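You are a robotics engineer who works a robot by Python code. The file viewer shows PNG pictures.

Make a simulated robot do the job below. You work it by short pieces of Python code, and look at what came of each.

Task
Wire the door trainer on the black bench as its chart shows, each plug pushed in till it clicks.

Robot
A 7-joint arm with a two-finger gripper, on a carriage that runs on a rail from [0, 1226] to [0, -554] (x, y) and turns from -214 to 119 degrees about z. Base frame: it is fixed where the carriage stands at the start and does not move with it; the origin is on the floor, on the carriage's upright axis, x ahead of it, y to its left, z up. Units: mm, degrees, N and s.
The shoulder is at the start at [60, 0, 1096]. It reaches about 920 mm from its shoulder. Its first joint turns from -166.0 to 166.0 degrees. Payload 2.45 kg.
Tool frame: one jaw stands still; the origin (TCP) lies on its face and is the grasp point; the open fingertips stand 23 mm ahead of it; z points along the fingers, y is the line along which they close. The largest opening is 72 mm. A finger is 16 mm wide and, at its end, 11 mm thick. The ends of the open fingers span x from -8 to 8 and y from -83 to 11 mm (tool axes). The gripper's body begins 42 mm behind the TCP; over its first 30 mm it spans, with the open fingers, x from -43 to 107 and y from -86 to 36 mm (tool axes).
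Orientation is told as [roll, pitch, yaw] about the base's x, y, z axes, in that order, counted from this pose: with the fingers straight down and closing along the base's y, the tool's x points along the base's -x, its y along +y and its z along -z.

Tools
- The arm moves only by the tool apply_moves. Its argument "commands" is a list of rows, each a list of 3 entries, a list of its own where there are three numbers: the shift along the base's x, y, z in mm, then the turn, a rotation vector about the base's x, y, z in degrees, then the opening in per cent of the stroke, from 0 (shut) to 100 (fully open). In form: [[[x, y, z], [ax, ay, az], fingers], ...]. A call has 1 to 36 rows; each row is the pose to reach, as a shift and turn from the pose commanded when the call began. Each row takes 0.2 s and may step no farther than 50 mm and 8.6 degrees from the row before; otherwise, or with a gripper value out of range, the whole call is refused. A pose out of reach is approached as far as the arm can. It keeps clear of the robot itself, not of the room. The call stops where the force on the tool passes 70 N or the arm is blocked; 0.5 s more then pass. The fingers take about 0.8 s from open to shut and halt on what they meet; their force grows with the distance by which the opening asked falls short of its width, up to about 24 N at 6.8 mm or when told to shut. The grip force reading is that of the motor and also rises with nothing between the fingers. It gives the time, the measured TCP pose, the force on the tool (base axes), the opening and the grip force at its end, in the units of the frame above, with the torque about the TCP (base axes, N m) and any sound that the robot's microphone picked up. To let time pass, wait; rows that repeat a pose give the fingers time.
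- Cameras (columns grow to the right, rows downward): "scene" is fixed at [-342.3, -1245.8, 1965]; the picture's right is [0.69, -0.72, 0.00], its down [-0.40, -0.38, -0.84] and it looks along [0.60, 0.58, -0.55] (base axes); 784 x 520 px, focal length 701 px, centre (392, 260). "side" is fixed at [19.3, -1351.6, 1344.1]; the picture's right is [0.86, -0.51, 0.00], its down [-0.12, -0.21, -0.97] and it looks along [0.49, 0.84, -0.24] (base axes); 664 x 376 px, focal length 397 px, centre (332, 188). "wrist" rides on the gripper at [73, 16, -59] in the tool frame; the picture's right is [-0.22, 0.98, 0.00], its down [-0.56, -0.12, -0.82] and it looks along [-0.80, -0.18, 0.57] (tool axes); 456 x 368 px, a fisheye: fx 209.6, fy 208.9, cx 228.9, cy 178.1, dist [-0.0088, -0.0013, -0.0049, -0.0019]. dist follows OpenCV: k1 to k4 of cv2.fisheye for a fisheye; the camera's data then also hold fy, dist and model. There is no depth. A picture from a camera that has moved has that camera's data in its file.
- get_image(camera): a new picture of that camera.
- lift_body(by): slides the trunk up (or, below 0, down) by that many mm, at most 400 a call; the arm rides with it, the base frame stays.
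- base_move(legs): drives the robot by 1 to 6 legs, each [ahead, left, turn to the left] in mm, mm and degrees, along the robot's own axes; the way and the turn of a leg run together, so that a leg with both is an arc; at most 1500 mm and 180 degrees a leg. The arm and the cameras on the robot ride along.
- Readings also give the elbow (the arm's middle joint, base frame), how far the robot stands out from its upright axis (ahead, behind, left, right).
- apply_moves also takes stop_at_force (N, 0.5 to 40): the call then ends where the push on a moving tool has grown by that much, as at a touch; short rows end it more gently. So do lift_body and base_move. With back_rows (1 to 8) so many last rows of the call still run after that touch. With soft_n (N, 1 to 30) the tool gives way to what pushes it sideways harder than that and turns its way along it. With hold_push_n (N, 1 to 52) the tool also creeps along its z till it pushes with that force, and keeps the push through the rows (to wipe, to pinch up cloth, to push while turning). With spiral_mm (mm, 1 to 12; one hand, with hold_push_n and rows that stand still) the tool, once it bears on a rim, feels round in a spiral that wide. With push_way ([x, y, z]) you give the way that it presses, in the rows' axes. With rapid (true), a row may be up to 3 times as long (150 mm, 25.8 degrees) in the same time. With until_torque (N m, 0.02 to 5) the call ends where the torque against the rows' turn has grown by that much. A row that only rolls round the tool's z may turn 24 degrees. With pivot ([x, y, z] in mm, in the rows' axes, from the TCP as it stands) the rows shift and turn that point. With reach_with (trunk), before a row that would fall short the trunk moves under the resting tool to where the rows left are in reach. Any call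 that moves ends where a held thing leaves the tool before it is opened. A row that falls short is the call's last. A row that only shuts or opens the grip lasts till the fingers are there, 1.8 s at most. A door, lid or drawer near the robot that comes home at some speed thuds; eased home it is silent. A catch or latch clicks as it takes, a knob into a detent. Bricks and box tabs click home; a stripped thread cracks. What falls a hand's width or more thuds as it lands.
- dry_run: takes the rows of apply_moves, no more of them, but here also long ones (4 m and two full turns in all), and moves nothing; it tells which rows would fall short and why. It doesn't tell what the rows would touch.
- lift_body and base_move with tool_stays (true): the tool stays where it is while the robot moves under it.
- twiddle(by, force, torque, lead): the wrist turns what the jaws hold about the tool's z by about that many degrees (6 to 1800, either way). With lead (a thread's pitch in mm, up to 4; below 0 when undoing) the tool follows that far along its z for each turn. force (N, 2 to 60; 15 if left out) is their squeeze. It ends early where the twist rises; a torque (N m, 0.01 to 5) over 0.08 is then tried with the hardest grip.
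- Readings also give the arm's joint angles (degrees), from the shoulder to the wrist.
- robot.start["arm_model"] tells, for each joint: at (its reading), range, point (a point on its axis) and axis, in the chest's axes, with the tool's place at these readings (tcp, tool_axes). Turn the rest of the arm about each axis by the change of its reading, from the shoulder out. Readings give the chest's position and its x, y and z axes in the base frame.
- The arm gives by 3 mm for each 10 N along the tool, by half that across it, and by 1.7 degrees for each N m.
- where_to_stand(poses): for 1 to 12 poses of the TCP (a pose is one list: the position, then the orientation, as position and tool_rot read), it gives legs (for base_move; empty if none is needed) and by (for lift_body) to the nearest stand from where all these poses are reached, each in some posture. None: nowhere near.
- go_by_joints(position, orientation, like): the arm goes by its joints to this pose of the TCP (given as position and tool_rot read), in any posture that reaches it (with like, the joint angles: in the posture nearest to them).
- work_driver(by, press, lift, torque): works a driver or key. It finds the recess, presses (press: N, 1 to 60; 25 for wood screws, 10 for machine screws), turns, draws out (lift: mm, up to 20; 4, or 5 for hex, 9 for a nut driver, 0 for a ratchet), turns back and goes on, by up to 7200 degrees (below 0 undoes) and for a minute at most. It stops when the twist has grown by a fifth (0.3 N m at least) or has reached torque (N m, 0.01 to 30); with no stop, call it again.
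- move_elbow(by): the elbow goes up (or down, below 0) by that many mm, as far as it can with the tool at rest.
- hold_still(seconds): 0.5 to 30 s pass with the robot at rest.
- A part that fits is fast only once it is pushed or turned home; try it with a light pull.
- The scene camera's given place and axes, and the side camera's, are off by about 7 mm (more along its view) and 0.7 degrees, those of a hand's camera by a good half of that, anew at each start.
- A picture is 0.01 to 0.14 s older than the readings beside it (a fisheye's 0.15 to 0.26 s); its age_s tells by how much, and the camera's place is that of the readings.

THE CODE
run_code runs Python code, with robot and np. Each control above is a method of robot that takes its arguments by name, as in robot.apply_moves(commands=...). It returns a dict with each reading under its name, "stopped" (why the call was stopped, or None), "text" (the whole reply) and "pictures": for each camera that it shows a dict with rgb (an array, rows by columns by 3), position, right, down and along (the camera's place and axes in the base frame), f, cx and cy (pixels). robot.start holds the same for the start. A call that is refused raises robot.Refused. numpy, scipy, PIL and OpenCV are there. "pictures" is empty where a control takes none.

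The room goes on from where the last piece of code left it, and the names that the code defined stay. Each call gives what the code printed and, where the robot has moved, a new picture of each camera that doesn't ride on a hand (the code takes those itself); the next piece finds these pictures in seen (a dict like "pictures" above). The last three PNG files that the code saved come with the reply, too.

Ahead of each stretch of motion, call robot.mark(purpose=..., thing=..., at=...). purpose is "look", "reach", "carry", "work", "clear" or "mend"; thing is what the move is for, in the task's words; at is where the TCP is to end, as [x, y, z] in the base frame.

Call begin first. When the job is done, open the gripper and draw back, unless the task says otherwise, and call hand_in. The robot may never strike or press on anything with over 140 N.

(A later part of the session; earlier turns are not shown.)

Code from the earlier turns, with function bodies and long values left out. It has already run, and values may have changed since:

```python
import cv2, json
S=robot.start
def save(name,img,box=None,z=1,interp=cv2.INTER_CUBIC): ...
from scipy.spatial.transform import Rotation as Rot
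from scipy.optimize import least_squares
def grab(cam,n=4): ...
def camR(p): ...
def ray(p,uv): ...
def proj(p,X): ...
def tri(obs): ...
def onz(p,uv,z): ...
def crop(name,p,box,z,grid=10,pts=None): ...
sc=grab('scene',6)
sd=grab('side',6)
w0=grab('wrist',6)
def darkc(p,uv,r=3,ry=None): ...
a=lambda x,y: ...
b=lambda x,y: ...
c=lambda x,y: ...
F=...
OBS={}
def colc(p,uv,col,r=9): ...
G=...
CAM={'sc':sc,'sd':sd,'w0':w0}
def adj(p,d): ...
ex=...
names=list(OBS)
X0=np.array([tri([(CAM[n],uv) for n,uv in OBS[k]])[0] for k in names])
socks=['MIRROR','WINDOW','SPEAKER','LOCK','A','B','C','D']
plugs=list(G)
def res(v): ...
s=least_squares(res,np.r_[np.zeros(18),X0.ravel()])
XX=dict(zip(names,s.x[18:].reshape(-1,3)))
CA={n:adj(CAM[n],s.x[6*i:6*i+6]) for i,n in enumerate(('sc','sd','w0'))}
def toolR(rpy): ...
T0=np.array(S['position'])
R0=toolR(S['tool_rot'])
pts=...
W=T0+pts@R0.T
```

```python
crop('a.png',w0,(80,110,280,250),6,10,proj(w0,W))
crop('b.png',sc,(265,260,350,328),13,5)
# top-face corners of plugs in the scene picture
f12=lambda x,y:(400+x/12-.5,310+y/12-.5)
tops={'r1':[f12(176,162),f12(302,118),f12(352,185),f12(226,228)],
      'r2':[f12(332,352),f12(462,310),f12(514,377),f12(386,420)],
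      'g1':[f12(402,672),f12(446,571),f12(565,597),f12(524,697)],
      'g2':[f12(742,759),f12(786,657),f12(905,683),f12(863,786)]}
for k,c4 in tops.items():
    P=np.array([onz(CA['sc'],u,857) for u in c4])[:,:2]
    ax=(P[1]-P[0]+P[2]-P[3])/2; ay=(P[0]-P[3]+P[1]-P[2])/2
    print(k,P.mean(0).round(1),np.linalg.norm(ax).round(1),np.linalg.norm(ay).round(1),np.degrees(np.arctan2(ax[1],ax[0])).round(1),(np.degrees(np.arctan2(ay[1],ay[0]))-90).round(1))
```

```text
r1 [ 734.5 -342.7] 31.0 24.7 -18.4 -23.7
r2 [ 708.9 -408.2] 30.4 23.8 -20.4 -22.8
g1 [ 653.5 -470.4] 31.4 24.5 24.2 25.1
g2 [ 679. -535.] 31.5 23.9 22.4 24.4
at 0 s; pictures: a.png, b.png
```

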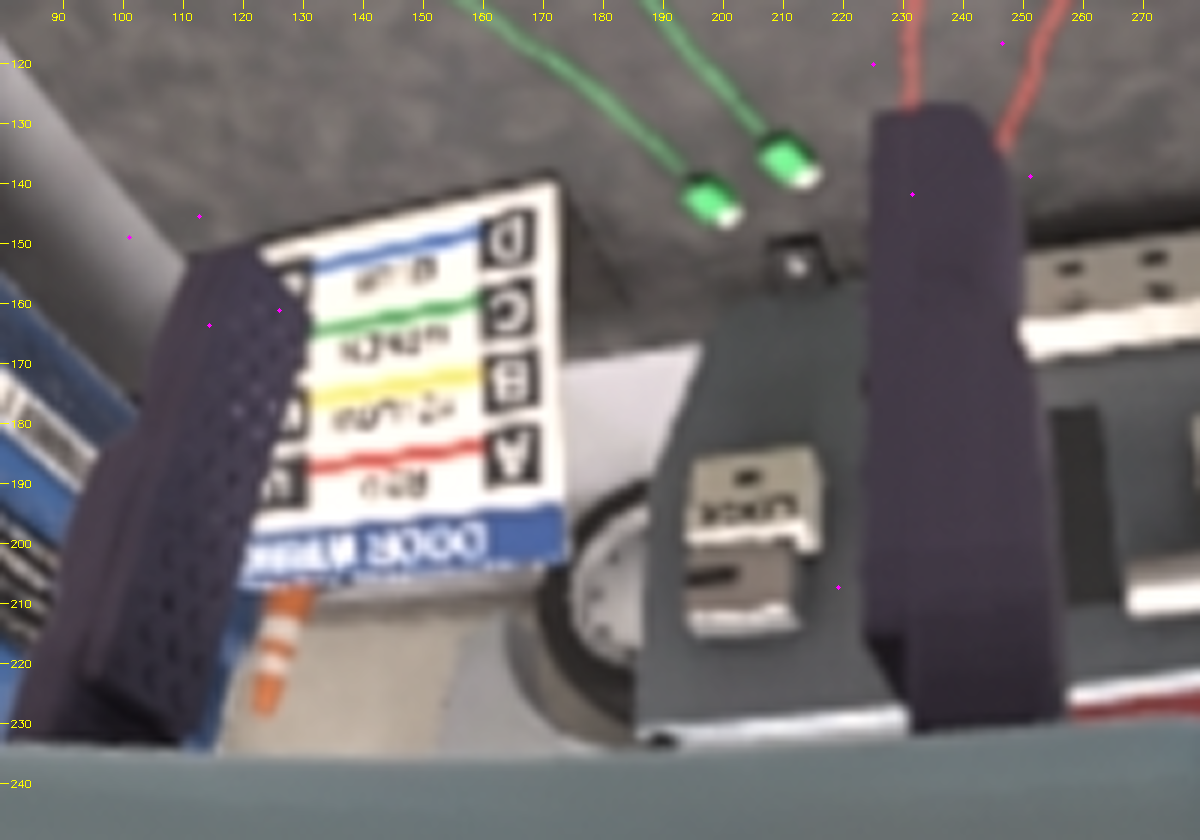

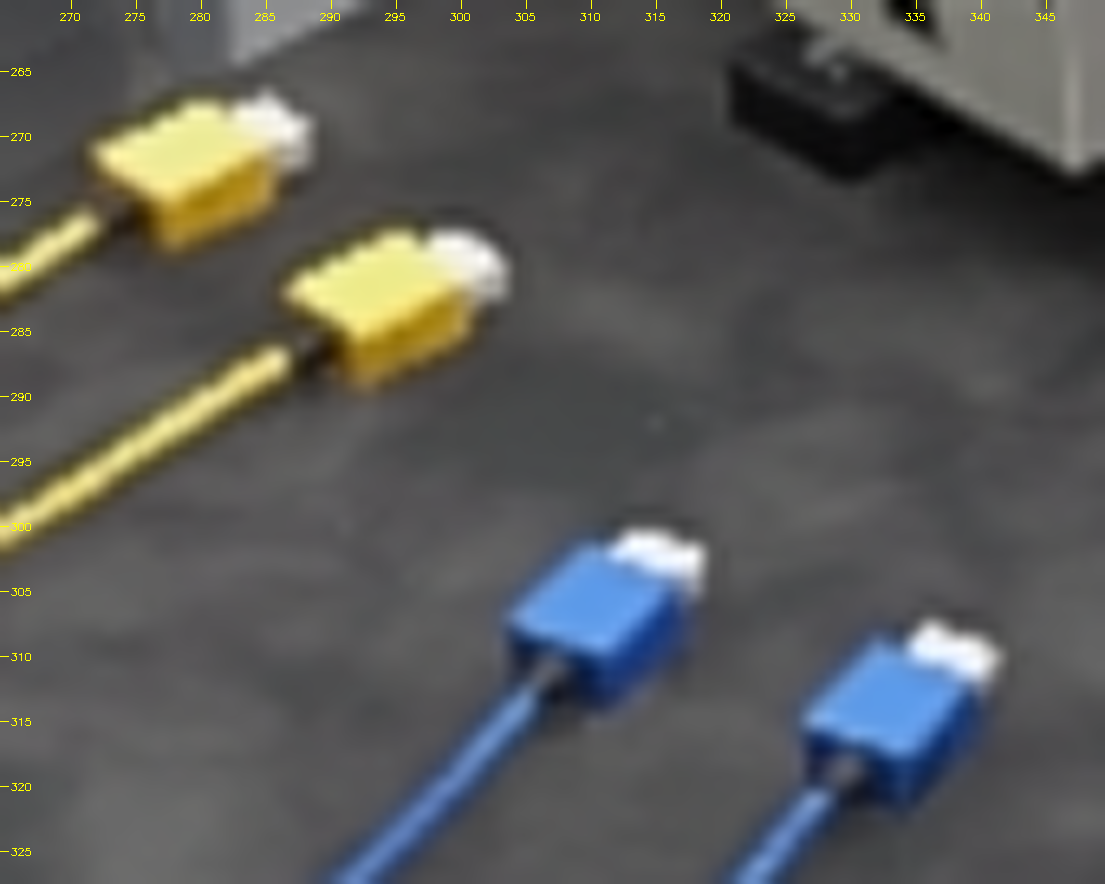

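```python
f13=lambda x,y:(265+x/13-.5,260+y/13-.5)
tops.update({'y1':[f13(90,152),f13(203,98),f13(268,147),f13(156,203)],'y2':[f13(281,290),f13(397,229),f13(464,278),f13(345,340)],
 'b1':[f13(505,624),f13(592,540),f13(678,573),f13(596,660)],'b2':[f13(800,720),f13(880,635),f13(974,670),f13(898,760)]})
PL={}
for k,c4 in tops.items():
    P=np.array([onz(CA['sc'],u,857) for u in c4])[:,:2]
    ax=(P[1]-P[0]+P[2]-P[3])/2; ay=(P[0]-P[3]+P[1]-P[2])/2
    y1=np.degrees(np.arctan2(ax[1],ax[0])); y2=np.degrees(np.arctan2(ay[1],ay[0]))-90
    PL[k]=np.r_[P.mean(0),(y1*.6+y2*.4)]
    print(k,PL[k].round(1),np.linalg.norm(ax).round(1),np.linalg.norm(ay).round(1),y1.round(1),y2.round(1))
AM=S['arm_model']
def fk(q,chest):
    R=np.eye(3); t=np.zeros(3); pts=[]
    for i in range(7):
        p=np.array(AM['point'][i]); ax=np.array(AM['axis'][i]); ax=ax/np.linalg.norm(ax)
        pts.append(R@p+t+chest)
        Ri=Rot.from_rotvec(ax*np.radians(q[i]-AM['at'][i])).as_matrix()
        t=R@(p-Ri@p)+t; R=R@Ri
    return R@np.array(AM['tcp'])+t+chest, R@np.array(AM['tool_axes']).T, np.array(pts)
lo,hi=np.array(AM['range']).T
def ik(P,R,chest,q0):
    def r(q):
        p,Rr,_=fk(q,chest); return np.r_[p-P,200*Rot.from_matrix(Rr@R.T).as_rotvec(),0.01*(q-q0)]
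    s=least_squares(r,np.clip(q0,lo+1,hi-1),bounds=(lo,hi)); return s.x,np.linalg.norm(s.fun[:6])
TILT=33
def Rg(yaw,t=None): return toolR([0,-(TILT if t is None else t),yaw])
def tcp_for(c,yaw,t=None,tipup=0,fwd=0,half=11.):
    # fingertip centre at plug centre c (+fwd along plug, +tipup), fixed jaw on plug's +y side
    R=Rg(yaw,t); d=np.array([np.cos(np.radians(yaw)),np.sin(np.radians(yaw)),0])
    return np.array(c,float)+d*fwd+np.array([0,0,tipup])+R[:,1]*half-R[:,2]*23
poses=[(tcp_for([*PL[k][:2],850],PL[k][2]),PL[k][2],k) for k in PL]+[(tcp_for(XX[k]-[15,0,0],0),0,k) for k in socks]
q0=np.array(S['joint angles'])
for ch in ([0,-220,1095],[0,-220,1000]):
    print(ch)
    for P,yaw,k in poses:
        q,e=ik(P,Rg(yaw),np.array(ch,float),np.array([0,40,-20,60,0,60,-20.])); pts=fk(q,np.array(ch,float))[2]
        print(k,q.round(0),round(e,1),np.linalg.norm(pts[5]-pts[1]).round(0))
print(robot.where_to_stand(poses=[[*map(float,P),0,-33,float(yaw)] for P,yaw,k in poses if k not in('B','C','b1','y2')])['text'])
```

```text
r1 [ 734.5 -342.7  -20.5] 31.0 24.7 -18.4 -23.7
r2 [ 708.9 -408.2  -21.3] 30.4 23.8 -20.4 -22.8
g1 [ 653.5 -470.4   24.6] 31.4 24.5 24.2 25.1
g2 [ 679.  -535.    23.2] 31.5 23.9 22.4 24.4
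y1 [640.6 111.9  -3.7] 30.4 25.8 -2.1 -6.1
y2 [635.8  41.8  -3. ] 32.0 24.6 -1.1 -5.9
b1 [593.3 -77.1  14.6] 32.3 22.4 16.7 11.5
b2 [ 612.  -144.5   15.2] 31.8 23.5 17.8 11.4
[0, -220, 1095]
r1 [  0.  60. -11.  87.  19.   2.  -2.] 0.0 583.0
r2 [10. 58. -6. 91. 15. -1. -5.] 0.0 571.0
g1 [ 52.  64.  35.  91. -11.  16. -62.] 0.0 570.0
g2 [ 50.  67.  30.  76.  -2.  28. -76.] 0.0 624.0
y1 [-57.  65. -34.  85.  26.  14.  20.] 0.0 591.0
y2 [-48.  59. -26.  96.  30.   2.  11.] 0.0 547.0
b1 [-15.  49.   2. 118.  13. -24.   0.] 0.0 447.0
b2 [ -2.  50.   7. 117.   5. -22.  -4.] 0.0 451.0
MIRROR [-38.  44. -26.  69.  -4.  46.   6.] 0.0 647.0
WINDOW [-16.  39. -14.  88.   8.  25. -11.] 0.0 580.0
SPEAKER [-35.  60. -22.  82.  18.  13.   5.] 0.0 604.0
LOCK [ 28.  47.   3.  72.  12.  38. -52.] 0.0 637.0
A [-10.  51.  -7.  93.  14.   4.  -8.] 0.0 563.0
B [ -1.  51.  -1.  93.  10.   3. -11.] 0.0 560.0
C [  8.  51.   4.  93.   7.   4. -16.] 0.0 562.0
D [ 17.  52.   9.  91.   5.   6. -21.] 0.0 571.0
[0, -220, 1000]
r1 [ -3.  50. -16.  89.  17.  12.  -5.] 0.0 579.0
r2 [  8.  48. -10.  92.  15.   9. -10.] 0.0 566.0
g1 [ 51.  52.  33.  92.  -0.  25. -70.] 0.0 566.0
g2 [ 48.  56.  24.  77.   6.  37. -81.] 0.0 620.0
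y1 [-59.  56. -37.  87.  16.  23.  21.] 0.0 586.0
y2 [-52.  50. -33.  97.  21.  13.  13.] 0.0 543.0
b1 [-16.  37.   1. 119.  11. -10.  -5.] 0.0 441.0
b2 [ -1.  37.   9. 118.   4.  -9.  -9.] 0.0 446.0
MIRROR [-36.  41. -25.  55. -11.  64.   1.] 0.0 683.0
WINDOW [-17.  33. -17.  80.   1.  40. -13.] 0.0 609.0
SPEAKER [-36.  51. -25.  81.  11.  23.   5.] 0.0 606.0
LOCK [ 24.  42.  -5.  64.  10.  54. -54.] 0.0 662.0
A [-14.  43. -11.  91.  11.  16. -11.] 0.0 568.0
B [ -4.  42.  -6.  92.  11.  16. -16.] 0.0 565.0
C [  6.  42.  -0.  91.  10.  16. -22.] 0.0 568.0
D [ 14.  43.   4.  89.  10.  18. -29.] 0.0 576.0
legs: [[0.1, -224.6, 0.0]]
by: 0.0
at 0 s; pictures: scene, side
```

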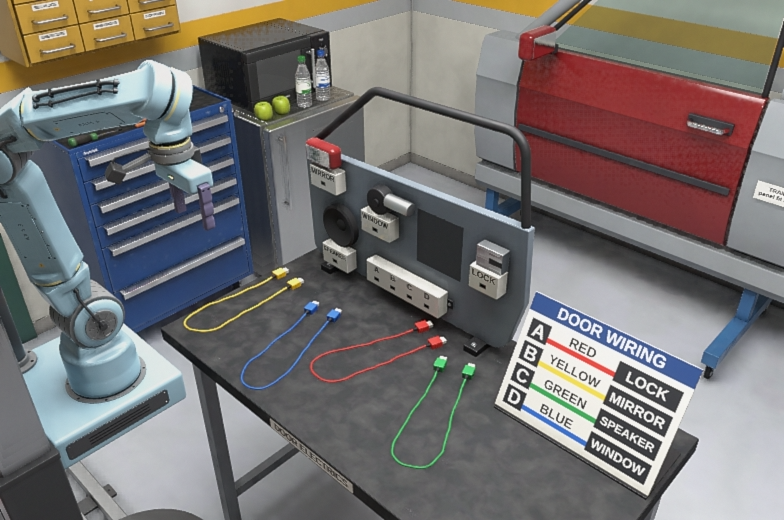

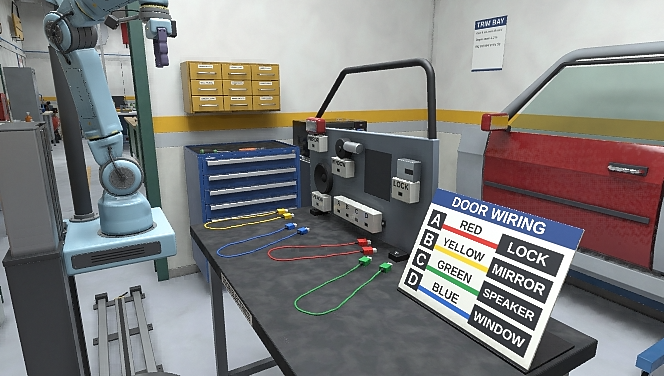

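```python
for ch in ([0,-225,930],):
    for P,yaw,k in poses:
        q,e=ik(P,Rg(yaw),np.array(ch,float),np.array([0,40,-20,60,0,60,-20.])); pts=fk(q,np.array(ch,float))[2]
        print(k,q.round(0),round(e,1),np.linalg.norm(pts[5]-pts[1]).round(0))
for z in (0,300,450,600): print(z,onz(CA['sc'],(165,510),z).round(0),proj(CA['sd'],onz(CA['sc'],(165,510),z)).round(0))
crop('a.png',sc,(0,280,300,520),4,20)
crop('b.png',sd,(0,150,300,376),4,20)
```

```text
r1 [ -6.  45. -21.  87.  13.  22.  -6.] 0.0 585.0
r2 [  4.  42. -15.  90.  14.  19. -12.] 0.0 572.0
g1 [ 46.  44.  25.  91.  10.  35. -78.] 0.0 570.0
g2 [ 44.  49.  18.  76.  11.  46. -85.] 0.0 624.0
y1 [-59.  50. -38.  84.   7.  32.  23.] 0.0 596.0
y2 [-55.  44. -36.  95.  12.  22.  16.] 0.0 552.0
b1 [-20.  29.  -4. 117.  11.   2.  -9.] 0.0 452.0
b2 [ -2.  29.   8. 116.   7.   2. -15.] 0.0 455.0
MIRROR [-33.  44. -26.  36. -15.  83.  -6.] 0.0 718.0
WINDOW [-18.  31. -18.  71.  -5.  53. -14.] 0.0 639.0
SPEAKER [-37.  46. -26.  78.   4.  33.   6.] 0.0 619.0
LOCK [ 22.  41.  -9.  54.   6.  67. -54.] 0.0 687.0
A [-16.  38. -15.  88.   7.  27. -11.] 0.0 583.0
B [ -8.  37. -11.  88.   8.  26. -18.] 0.0 579.0
C [  1.  37.  -6.  88.  10.  27. -25.] 0.0 581.0
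D [  9.  38.  -3.  86.  11.  29. -33.] 0.0 589.0
0 [240. 328.  -0.] [187. 388.]
300 [150.  87. 300.] [169. 369.]
450 [105. -33. 450.] [157. 357.]
600 [  61. -153.  600.] [141. 341.]
at 0 s; pictures: a.png, b.png
```

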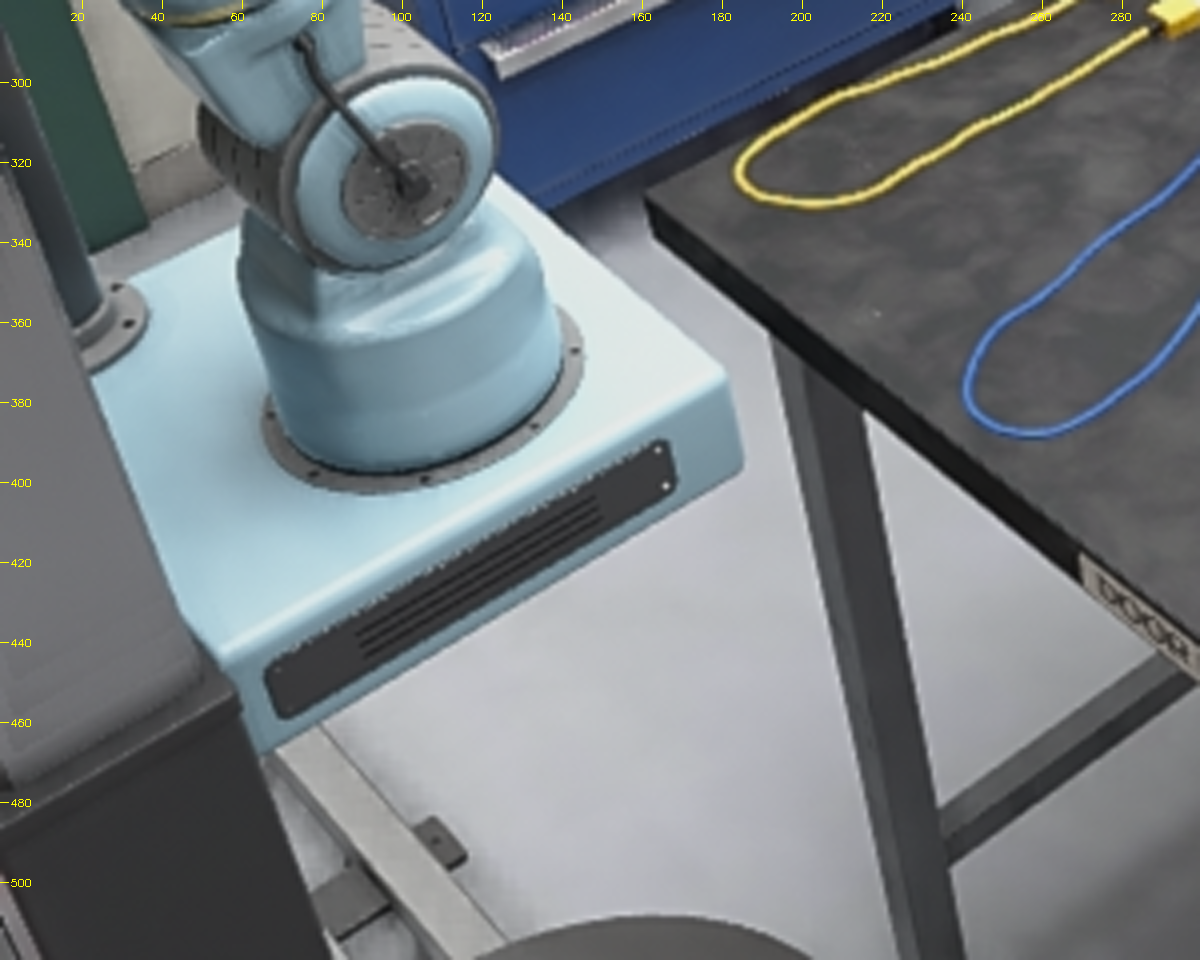

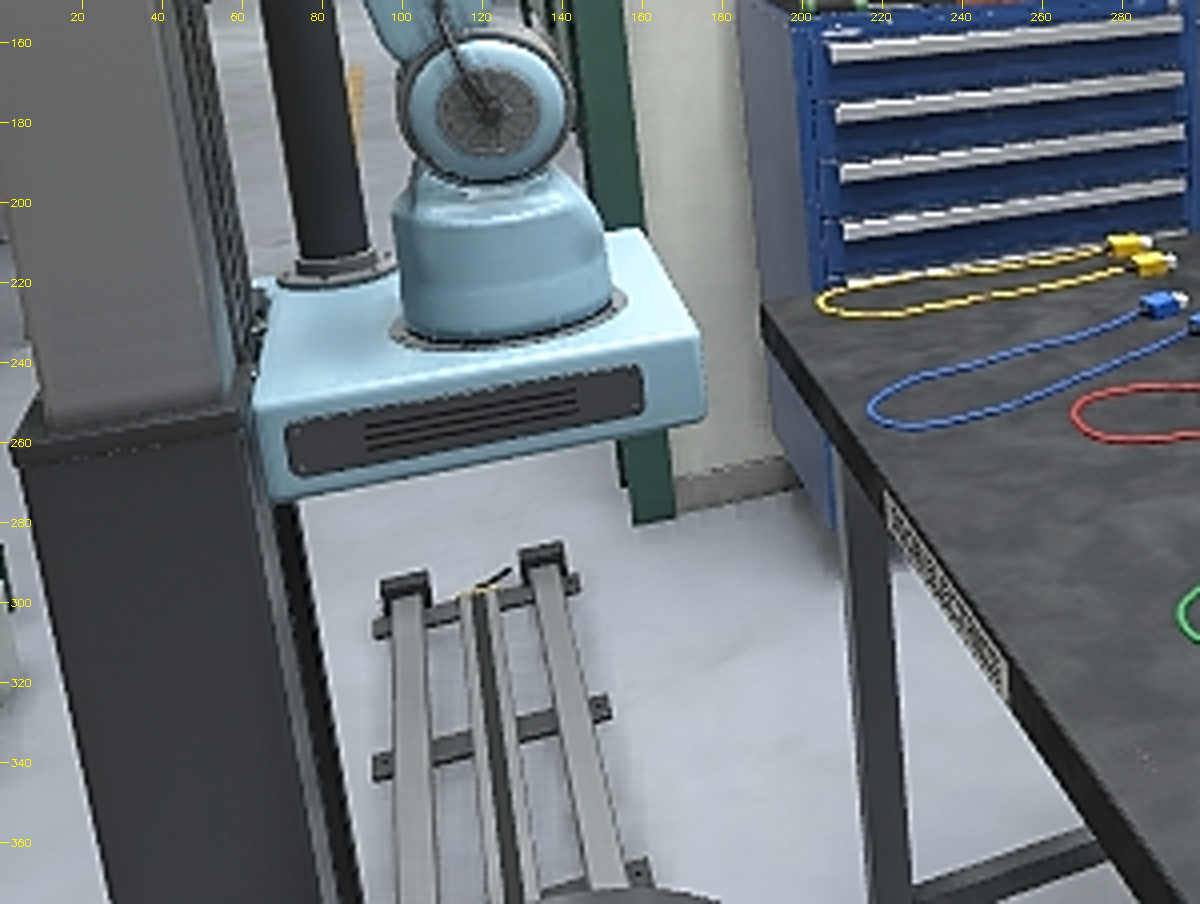

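```python
LAST=dict(S)
def upd(r,show=True):
    global LAST
    LAST=r
    if show: print('t',r['time_s'],'pos',r['position'],'rot',r['tool_rot'],'F',r['contact_force'],'T',r['ft_torque'],'gap',r['finger_gap'],'gf',r['gripper_force'],'q',np.round(r['joint angles']).tolist(),'chest',r['chest position'],'| stopped:',r['stopped'])
    known=('time_s','position','tool_rot','contact_force','ft_torque','finger_gap','gripper_force','joint angles','elbow','trunk travel','robot x','stands out','chest')
    ext=[l for l in r['text'].split('\n') if not l.startswith(known)]
    if ext and show: print('   ',ext)
    return r
def cur(): return np.array(LAST['position'],float),toolR(LAST['tool_rot'])
GRIP=100.
def pct(mm): return float(np.clip(mm/72*100,0,100))
def mkrows(way,step=42,astep=7.5,smooth=True,ease=True):
    # way: list of (P,R,grip%) ; rounded corners, even speed, gentle ends
    P0,R0=cur(); K=[(P0,R0,GRIP)]+list(way)
    pos=np.array([k[0] for k in K],float); rv=np.array([Rot.from_matrix(k[1]@R0.T).as_rotvec() for k in K]); g=np.array([k[2] for k in K],float)
    V=np.c_[pos-P0,np.degrees(rv),g]
    if smooth and len(V)>2:
        for it in range(3):
            N=[V[0]]
            for i in range(len(V)-1):
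                if i>0: N.append(.75*V[i]+.25*V[i+1])
                if i<len(V)-2: N.append(.25*V[i]+.75*V[i+1])
            N.append(V[-1]); V=np.array(N)
    d=np.diff(V,axis=0); L=np.maximum(np.maximum(np.linalg.norm(d[:,:3],axis=1)/step,np.linalg.norm(d[:,3:6],axis=1)/astep),1e-6)
    s=np.r_[0,np.cumsum(L)]; T=s[-1]
    if ease and T>2:
        n=int(np.ceil(T+1)); wv=np.ones(n); wv[0]=.55; wv[-1]=.45; u=np.cumsum(wv)/wv.sum()*T
    else:
        n=max(1,int(np.ceil(T))); u=np.arange(1,n+1)/n*T
    O=np.array([np.interp(u,s,V[:,j]) for j in range(7)]).T
    return [[o[:3].round(2).tolist(),o[3:6].round(3).tolist(),round(float(o[6]),1)] for o in O]
def go(way,step=42,astep=7.5,smooth=True,ease=True,**kw):
    global GRIP
    rows=mkrows(way,step,astep,smooth,ease)
    r=robot.apply_moves(commands=rows,**kw); GRIP=rows[-1][2]
    return upd(r)
Pr1=tcp_for([*PL['r1'][:2],850],-20)
robot.mark(purpose='reach',thing='red plug for socket A',at=Pr1.round(0).tolist())
upd(robot.base_move(legs=[[0,-225,0]]))
upd(robot.lift_body(by=-140))
V1=(np.array([560,-320,1030.]),Rg(-8,20),pct(50))
rows=mkrows([(np.array([400,-440,1230.]),Rg(0,5),pct(65)),V1])
print(len(rows)); print(robot.dry_run(commands=rows)['text'])
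```

```text
t 2.0 pos [164.2, -514.3, 1421.0] rot [-0.1, -0.1, 0.2] F [-0.3, 0.0, -0.2] T [0.0, 0.02, 0.0] gap 71.9 gf 0.0 q [-0.0, -14.0, -52.0, 86.0, -57.0, 128.0, -100.0] chest [0.7, -230.9, 1095.5] | stopped: None
t 4.2 pos [163.5, -513.4, 1280.9] rot [-0.1, -0.1, 0.2] F [-0.3, 0.5, -0.4] T [-0.01, 0.02, 0.01] gap 71.9 gf 0.0 q [-0.0, -14.0, -52.0, 86.0, -57.0, 128.0, -100.0] chest [-1.2, -231.2, 955.8] | stopped: None
14
every row is in reach
at 4 s; pictures: scene, side
```

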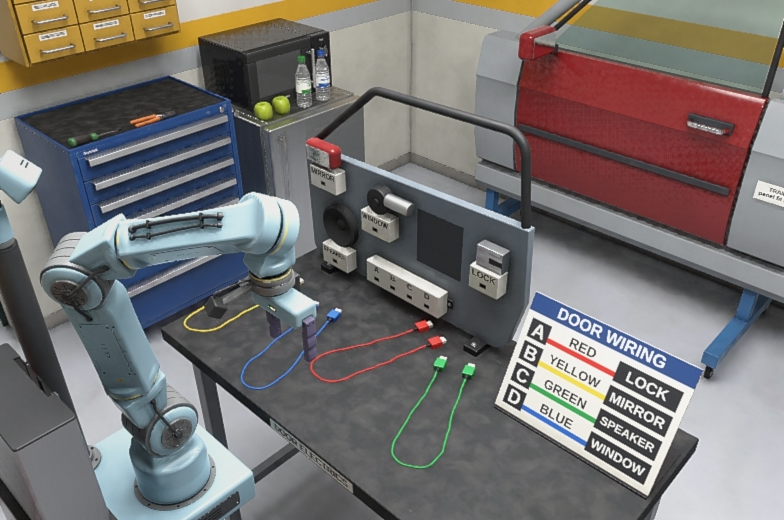

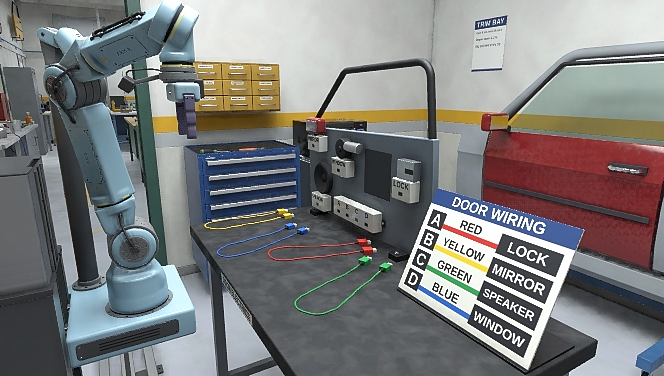

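```python
WV={}
def wshot(name,n=4):
    robot_p=grab('wrist',n); robot_p['P'],robot_p['R']=cur(); WV[name]=robot_p; return robot_p
w0['P'],w0['R']=T0,R0; WV['w0']=w0
w1=wshot('w1'); FX={'w0':(sc,sd),'w1':(grab('scene',3),grab('side',3))}
go([(np.array([400,-440,1230.]),Rg(0,5),pct(65)),V1])
w2=wshot('w2'); FX['w2']=(grab('scene',3),grab('side',3))
crop('a.png',w1,(0,0,456,368),3,20)
crop('b.png',w2,(0,0,456,368),3,20)
```

```text
t 7.5 pos [559.5, -322.7, 1030.3] rot [0.2, -19.5, -7.9] F [0.3, -0.7, -0.1] T [0.0, 0.0, 0.02] gap 49.9 gf 0.1 q [-17.0, 19.0, -35.0, 105.0, 7.0, 48.0, -32.0] chest [-1.2, -231.2, 955.5] | stopped: None
    ["joints allow a turn about the tool's z of: [300.0, -190.0]"]
at 8 s; pictures: scene, side, a.png, b.png
```

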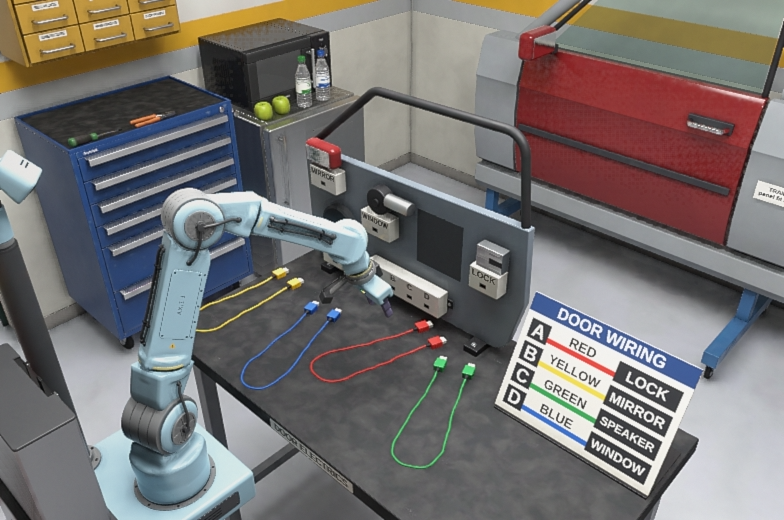

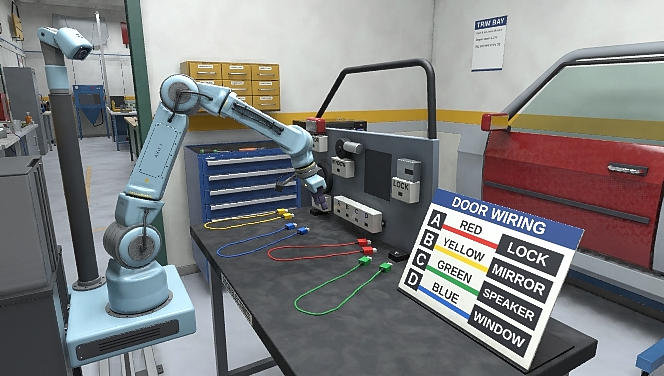

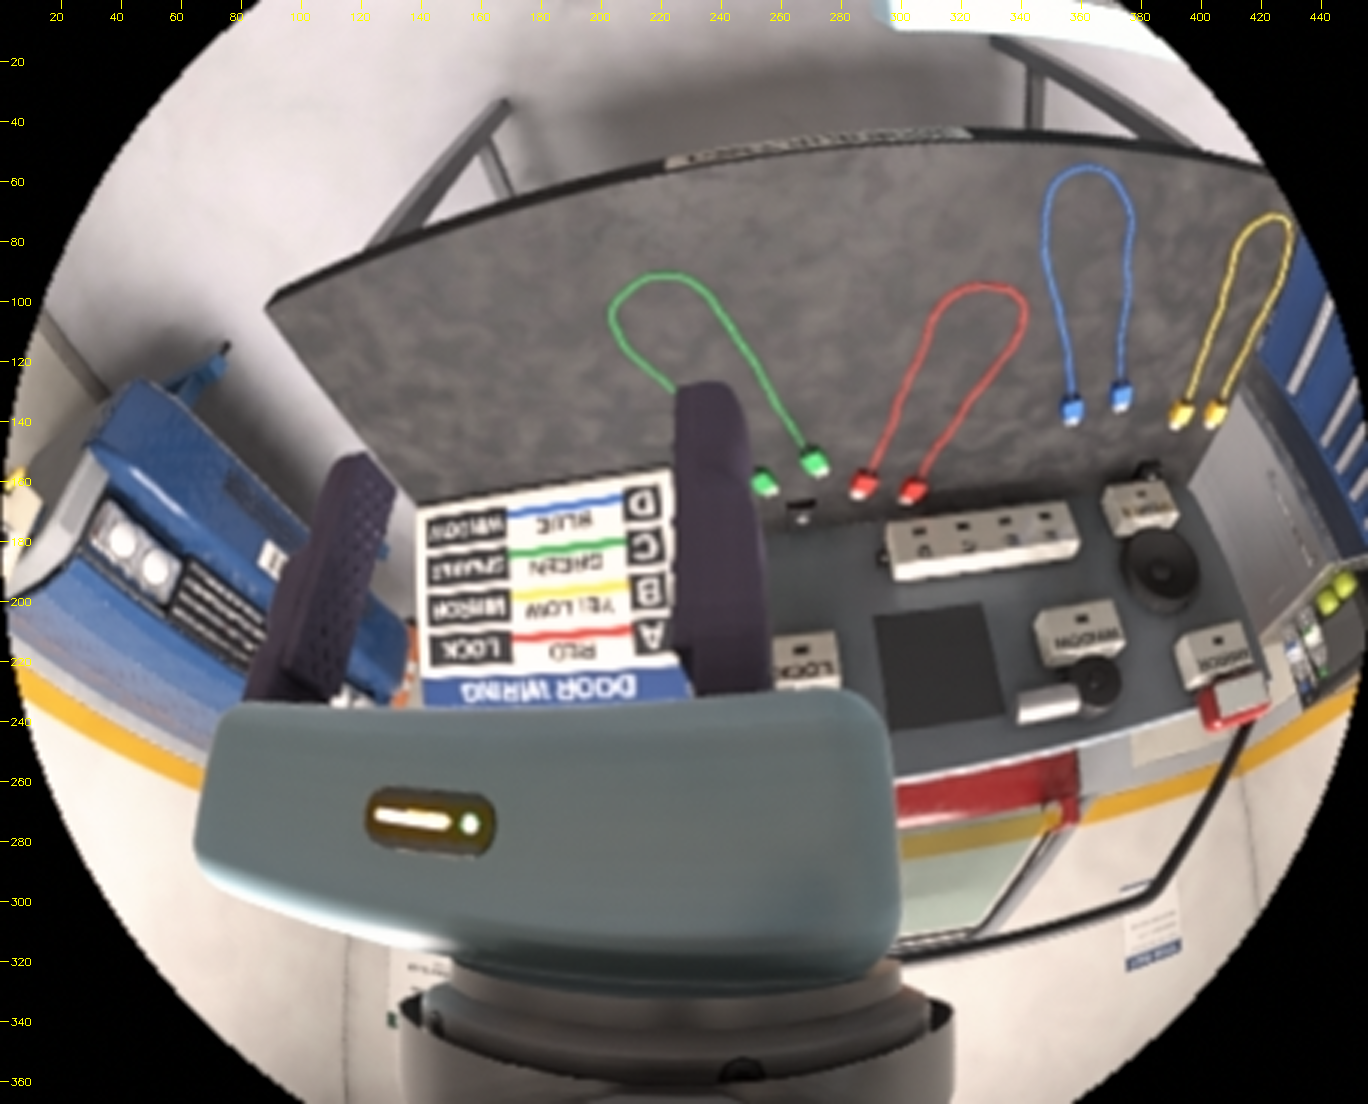

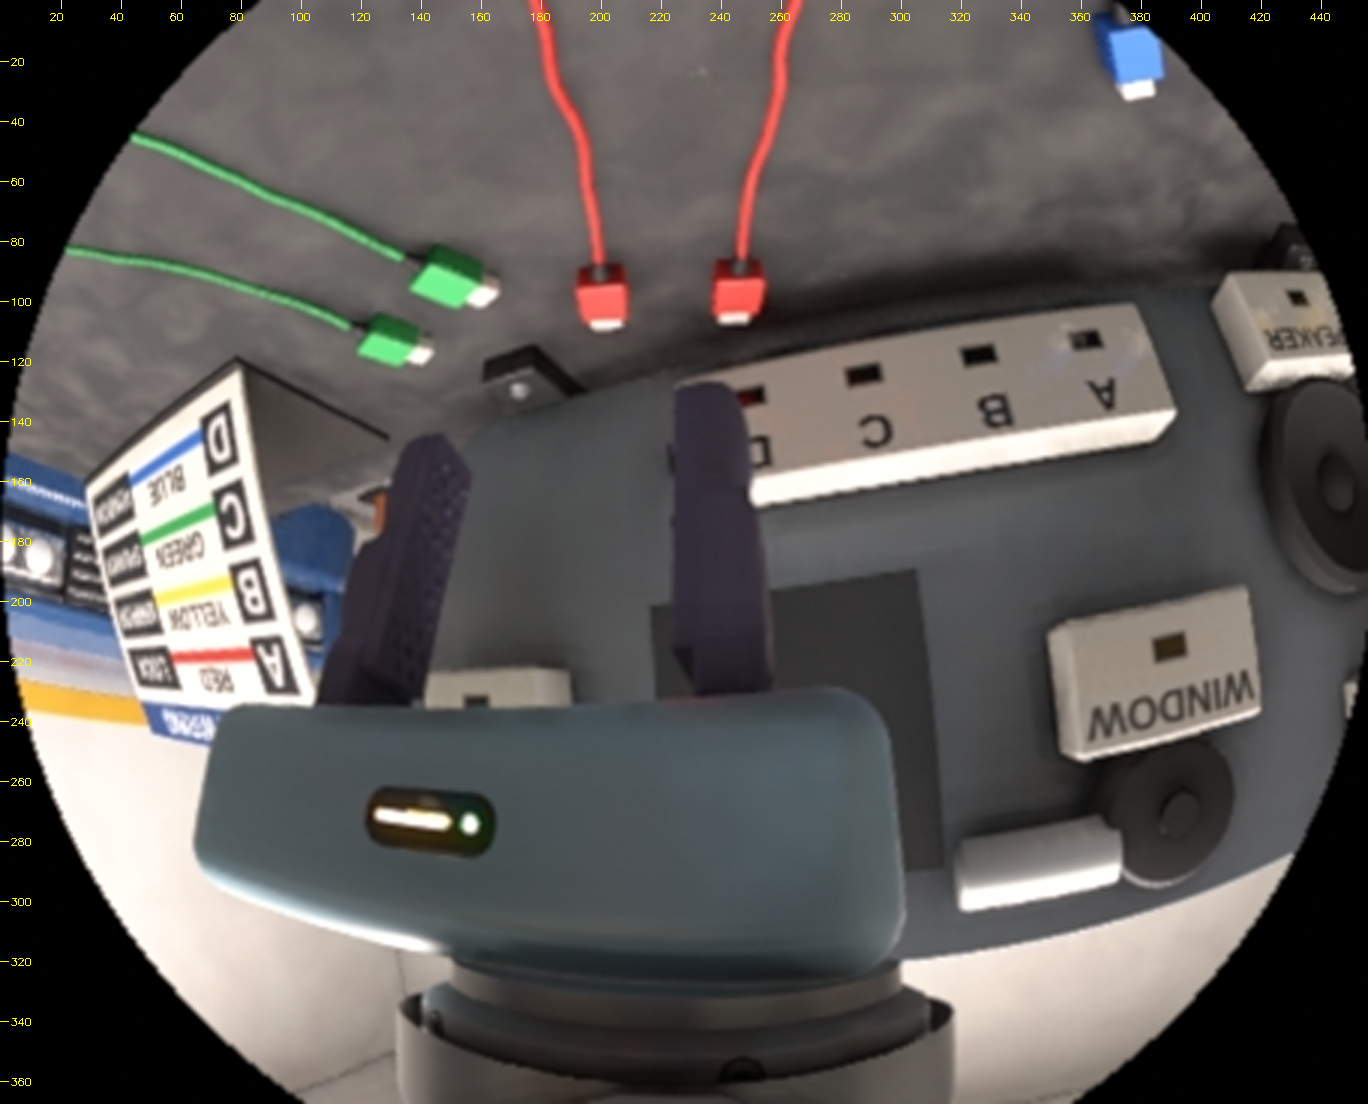

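```python
CAM.update({'w1':w1,'w2':w2})
g3=lambda x,y:np.array([x/3-.5,y/3-.5])
add={'w1':{'LOCK':(800,649),'D':(919,531),'C':(962,526),'B':(1005,521),'A':(1045,516),'WINDOW':(1080,619),'MIRROR':(1217,640),'SPEAKER':(1137,496)},
     'w2':{'C':(863,375),'B':(979,354),'A':(1085,339),'WINDOW':(1168,647),'SPEAKER':(1297,297)}}
rr={'w1':(3,2),'w2':(8,6)}
for n,dd in add.items():
    for k,u in dd.items():
        rad=rr[n] if not(n=='w2' and k=='SPEAKER') else (5,4)
        uv=darkc(CAM[n],g3(*u),*rad); OBS[k]=[o for o in OBS[k] if o[0]!=n]+[(n,uv)]
for n,dd in {'w1':{'r1':(914,488),'r2':(865,482),'g1':(814,460),'b1':(1121,393),'b2':(1072,408),'y1':(1216,411),'y2':(1182,413),'boltR':(802,517)},
             'w2':{'r1':(738,287),'r2':(602,291),'g1':(447,277),'g2':(388,339),'boltR':(518,391),'b2':(1128,47)}}.items():
    for k,u in dd.items(): OBS[k]=[o for o in OBS[k] if o[0]!=n]+[(n,g3(*u))]
def wadj(p,m,e=np.zeros(6)):
    # mount error m (tool axes), pose error e (base axes)
    R=p['R']; d=np.r_[R@m[:3]+e[:3],R@m[3:6]+e[3:6]]
    return adj(p,d)
def BA(prior=None):
    global XX,CA,MNT
    wn=[n for n in CAM if n.startswith('w')]
    names=list(OBS); X0=np.array([XX[k] if k in XX else tri([(CAM[n],uv) for n,uv in OBS[k]])[0] for k in names]); nc=18+6*len(wn)
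    def cams(v):
        cs={'sc':adj(sc,v[:6]),'sd':adj(sd,v[6:12])}
        for i,n in enumerate(wn): cs[n]=wadj(CAM[n],v[12:18],v[18+6*i:24+6*i])
        return cs
    def res(v):
        cs=cams(v); X=dict(zip(names,v[nc:].reshape(-1,3))); r=[]
        for i,(sp,sr) in enumerate([(6,.6),(6,.6),(3,.4)]+[(.5,.1)]*len(wn)): r+=list(v[6*i:6*i+3]/sp)+list(v[6*i+3:6*i+6]/sr)
        for k in names:
            for n,uv in OBS[k]: r+=list((proj(cs[n],X[k])-uv)/(0.8 if k in plugs else 0.35))
        z=np.array([X[k][2] for k in plugs]); r+=list((z-z.mean())/.3)
        z=np.array([X[k][2] for k in 'ABCD']); r+=list((z-z.mean())/.1)
        y=np.diff([X[k][1] for k in 'ABCD']); r+=list((y-y.mean())/.1)
        P=np.array([X[k] for k in socks]); A=np.c_[np.ones(8),P[:,1]]; r+=list((P[:,0]-A@np.linalg.lstsq(A,P[:,0],rcond=None)[0])/.3)
        if prior: r+=list(prior(v,cs,X))
        return np.array(r)
    s=least_squares(res,np.r_[np.zeros(nc),X0.ravel()],loss='soft_l1',f_scale=2)
    cov=np.linalg.inv(s.jac.T@s.jac); sg=np.sqrt(np.diag(cov))
    print(round(s.cost,1)); print(s.x[:nc].reshape(-1,6).round(2)); print('mount sd',sg[12:18].round(2))
    XX=dict(zip(names,s.x[nc:].reshape(-1,3))); CA=cams(s.x); MNT=s.x[12:18]
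    for i,k in enumerate(names): print(k,XX[k].round(1),sg[nc+3*i:nc+3*i+3].round(1),' '.join(f"{n}{(proj(CA[n],XX[k])-uv).round(1)}" for n,uv in OBS[k]))
BA()
```

```text
27.2
[[-2.47  2.37 -4.1   0.26 -0.58 -0.88]
 [ 4.11  2.32 -2.15  0.03 -0.32  0.04]
 [ 2.33 -1.33 -2.22  0.16 -0.54 -0.42]
 [-0.09 -0.02  0.11 -0.01 -0.01 -0.  ]
 [ 0.1   0.07  0.12  0.01 -0.09  0.03]
 [-0.03 -0.08 -0.19  0.    0.06 -0.01]]
mount sd [2.84 2.89 2.97 0.16 0.17 0.16]
MIRROR [ 743.1   19.6 1134.9] [3.7 3.7 3.2] sc[-0.3  0.3] sd[-0.   0.2] w0[0.  0.4] w1[-0.1  0.2]
WINDOW [ 743.2 -169.7 1069.7] [3.4 3.3 3. ] sc[-0.2  0.3] sd[-0.1  0.1] w0[0.2 0.1] w1[0.1 0. ] w2[-0.1  0.1]
SPEAKER [743.  -10.8 903.9] [3.7 3.8 3.4] sc[ 0.7 -1.5] sd[ 0.1 -0.1] w0[ 0.2 -0.2] w1[-0.1 -0.3] w2[ 0.  -0.3]
LOCK [ 743.3 -508.8 1059.8] [3.4 3.1 2.9] sc[-0.1 -0.1] sd[0.2 0.2] w0[ 0. -0.] w1[0.1 0.1]
A [ 743.1 -173.1  920.1] [3.4 3.4 3.2] sc[ 0.1 -0.3] sd[-0.  -0.3] w0[-0.  -0.1] w1[ 0.1 -0.1] w2[-0.2  0. ]
B [ 743.2 -231.1  920.1] [3.4 3.3 3.2] sc[-0.1  0.2] sd[ 0.1 -0.1] w0[-0.  0.] w1[ 0.  -0.1] w2[ 0.2 -0. ]
C [ 743.3 -289.2  920.1] [3.3 3.2 3.2] sc[ 0.  -0.2] sd[-0.2 -0.1] w0[-0.1 -0.1] w1[-0.  -0.1] w2[-0.  -0.1]
D [ 743.3 -347.3  920.1] [3.3 3.2 3.2] sc[0.1 0. ] sd[-0.1  0. ] w1[-0.1 -0. ]
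y1 [641.  107.7 860.1] [4.5 4.8 3.2] sc[-0.2  0.4] sd[0.  0.1] w0[ 0.2 -0.2] w1[-0.1  0.9]
y2 [635.7  38.7 860.1] [4.3 4.5 3.2] sc[ 0.  -0.1] sd[0.3 0.1] w0[ 0.2 -0.5] w1[-0.1  0.1]
b1 [592.6 -79.4 860.1] [4.  4.1 3.2] sc[0.1 0.1] sd[-0.1  0. ] w0[-0.1 -0.2] w1[0.2 0.3]
b2 [ 610.  -148.7  860.1] [3.5 3.6 3.2] sc[-0.   0.4] sd[0.4 0.2] w0[-0.3 -0.6] w1[-0.3 -0.2] w2[0.4 0.2]
r1 [ 733.4 -342.8  860.1] [3.7 3.3 3.2] sc[-0.8  0.4] sd[ 0.3 -0. ] w1[-0.2  0.1] w2[0.  0.4]
r2 [ 707.2 -408.1  860.1] [3.5 3.2 3.2] sc[-0.7  0.3] sd[ 0.  -0.1] w1[-0.3 -0.2] w2[0.  0.7]
g1 [ 654.8 -468.6  860.2] [3.3 3.2 3.2] sc[0.1 0.3] sd[0.4 0. ] w0[ 0.5 -0.2] w1[ 0.1 -0.1] w2[-0.  -0.1]
g2 [ 680.6 -533.2  860.1] [3.4 3.2 3.2] sc[-0.3  0.4] sd[ 0.3 -0.3] w0[-0.2 -0.7] w2[0.2 0.3]
boltR [ 754.8 -489.8  872.6] [3.3 3.1 3.2] sc[-0.   0.2] sd[-0. -0.] w0[-0.4  0.4] w1[0.3 0.7] w2[-0.  -0.3]
lockTL [ 742.8 -468.9 1099.3] [3.9 3.7 3.3] sc[ 0. -0.] sd[-0.  0.]
stripBR [ 743.3 -385.4  902.4] [4.1 4.  3.8] sc[ 0.1 -0.1] sd[-0.1  0.1]
at 8 s; pictures: none, as the robot has not moved
```

```python
Rr=Rg(-20); Pg=tcp_for([733.4,-342.8,858],-20,half=15)
go([(Pg-Rr[:,2]*62,Rr,pct(38))],step=38)
w3=wshot('w3'); FX['w3']=(grab('scene',3),grab('side',3))
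crop('a.png',w3,(0,0,456,368),3,20)
crop('b.png',w3,(130,40,330,190),7,10)
crop('c.png',FX['w3'][1],(290,150,400,270),9,10)
```

```text
t 9.2 pos [695.6, -311.9, 929.2] rot [-0.1, -33.2, -20.2] F [-0.1, 0.3, -0.4] T [-0.03, 0.0, 0.06] gap 38.4 gf 0.0 q [-15.0, 40.0, -31.0, 94.0, 26.0, 23.0, -16.0] chest [-1.3, -231.1, 955.5] | stopped: None
    ["joints allow a turn about the tool's z of: [230.0, -220.0]"]
at 9 s; pictures: scene, side, a.png, b.png, c.png
```

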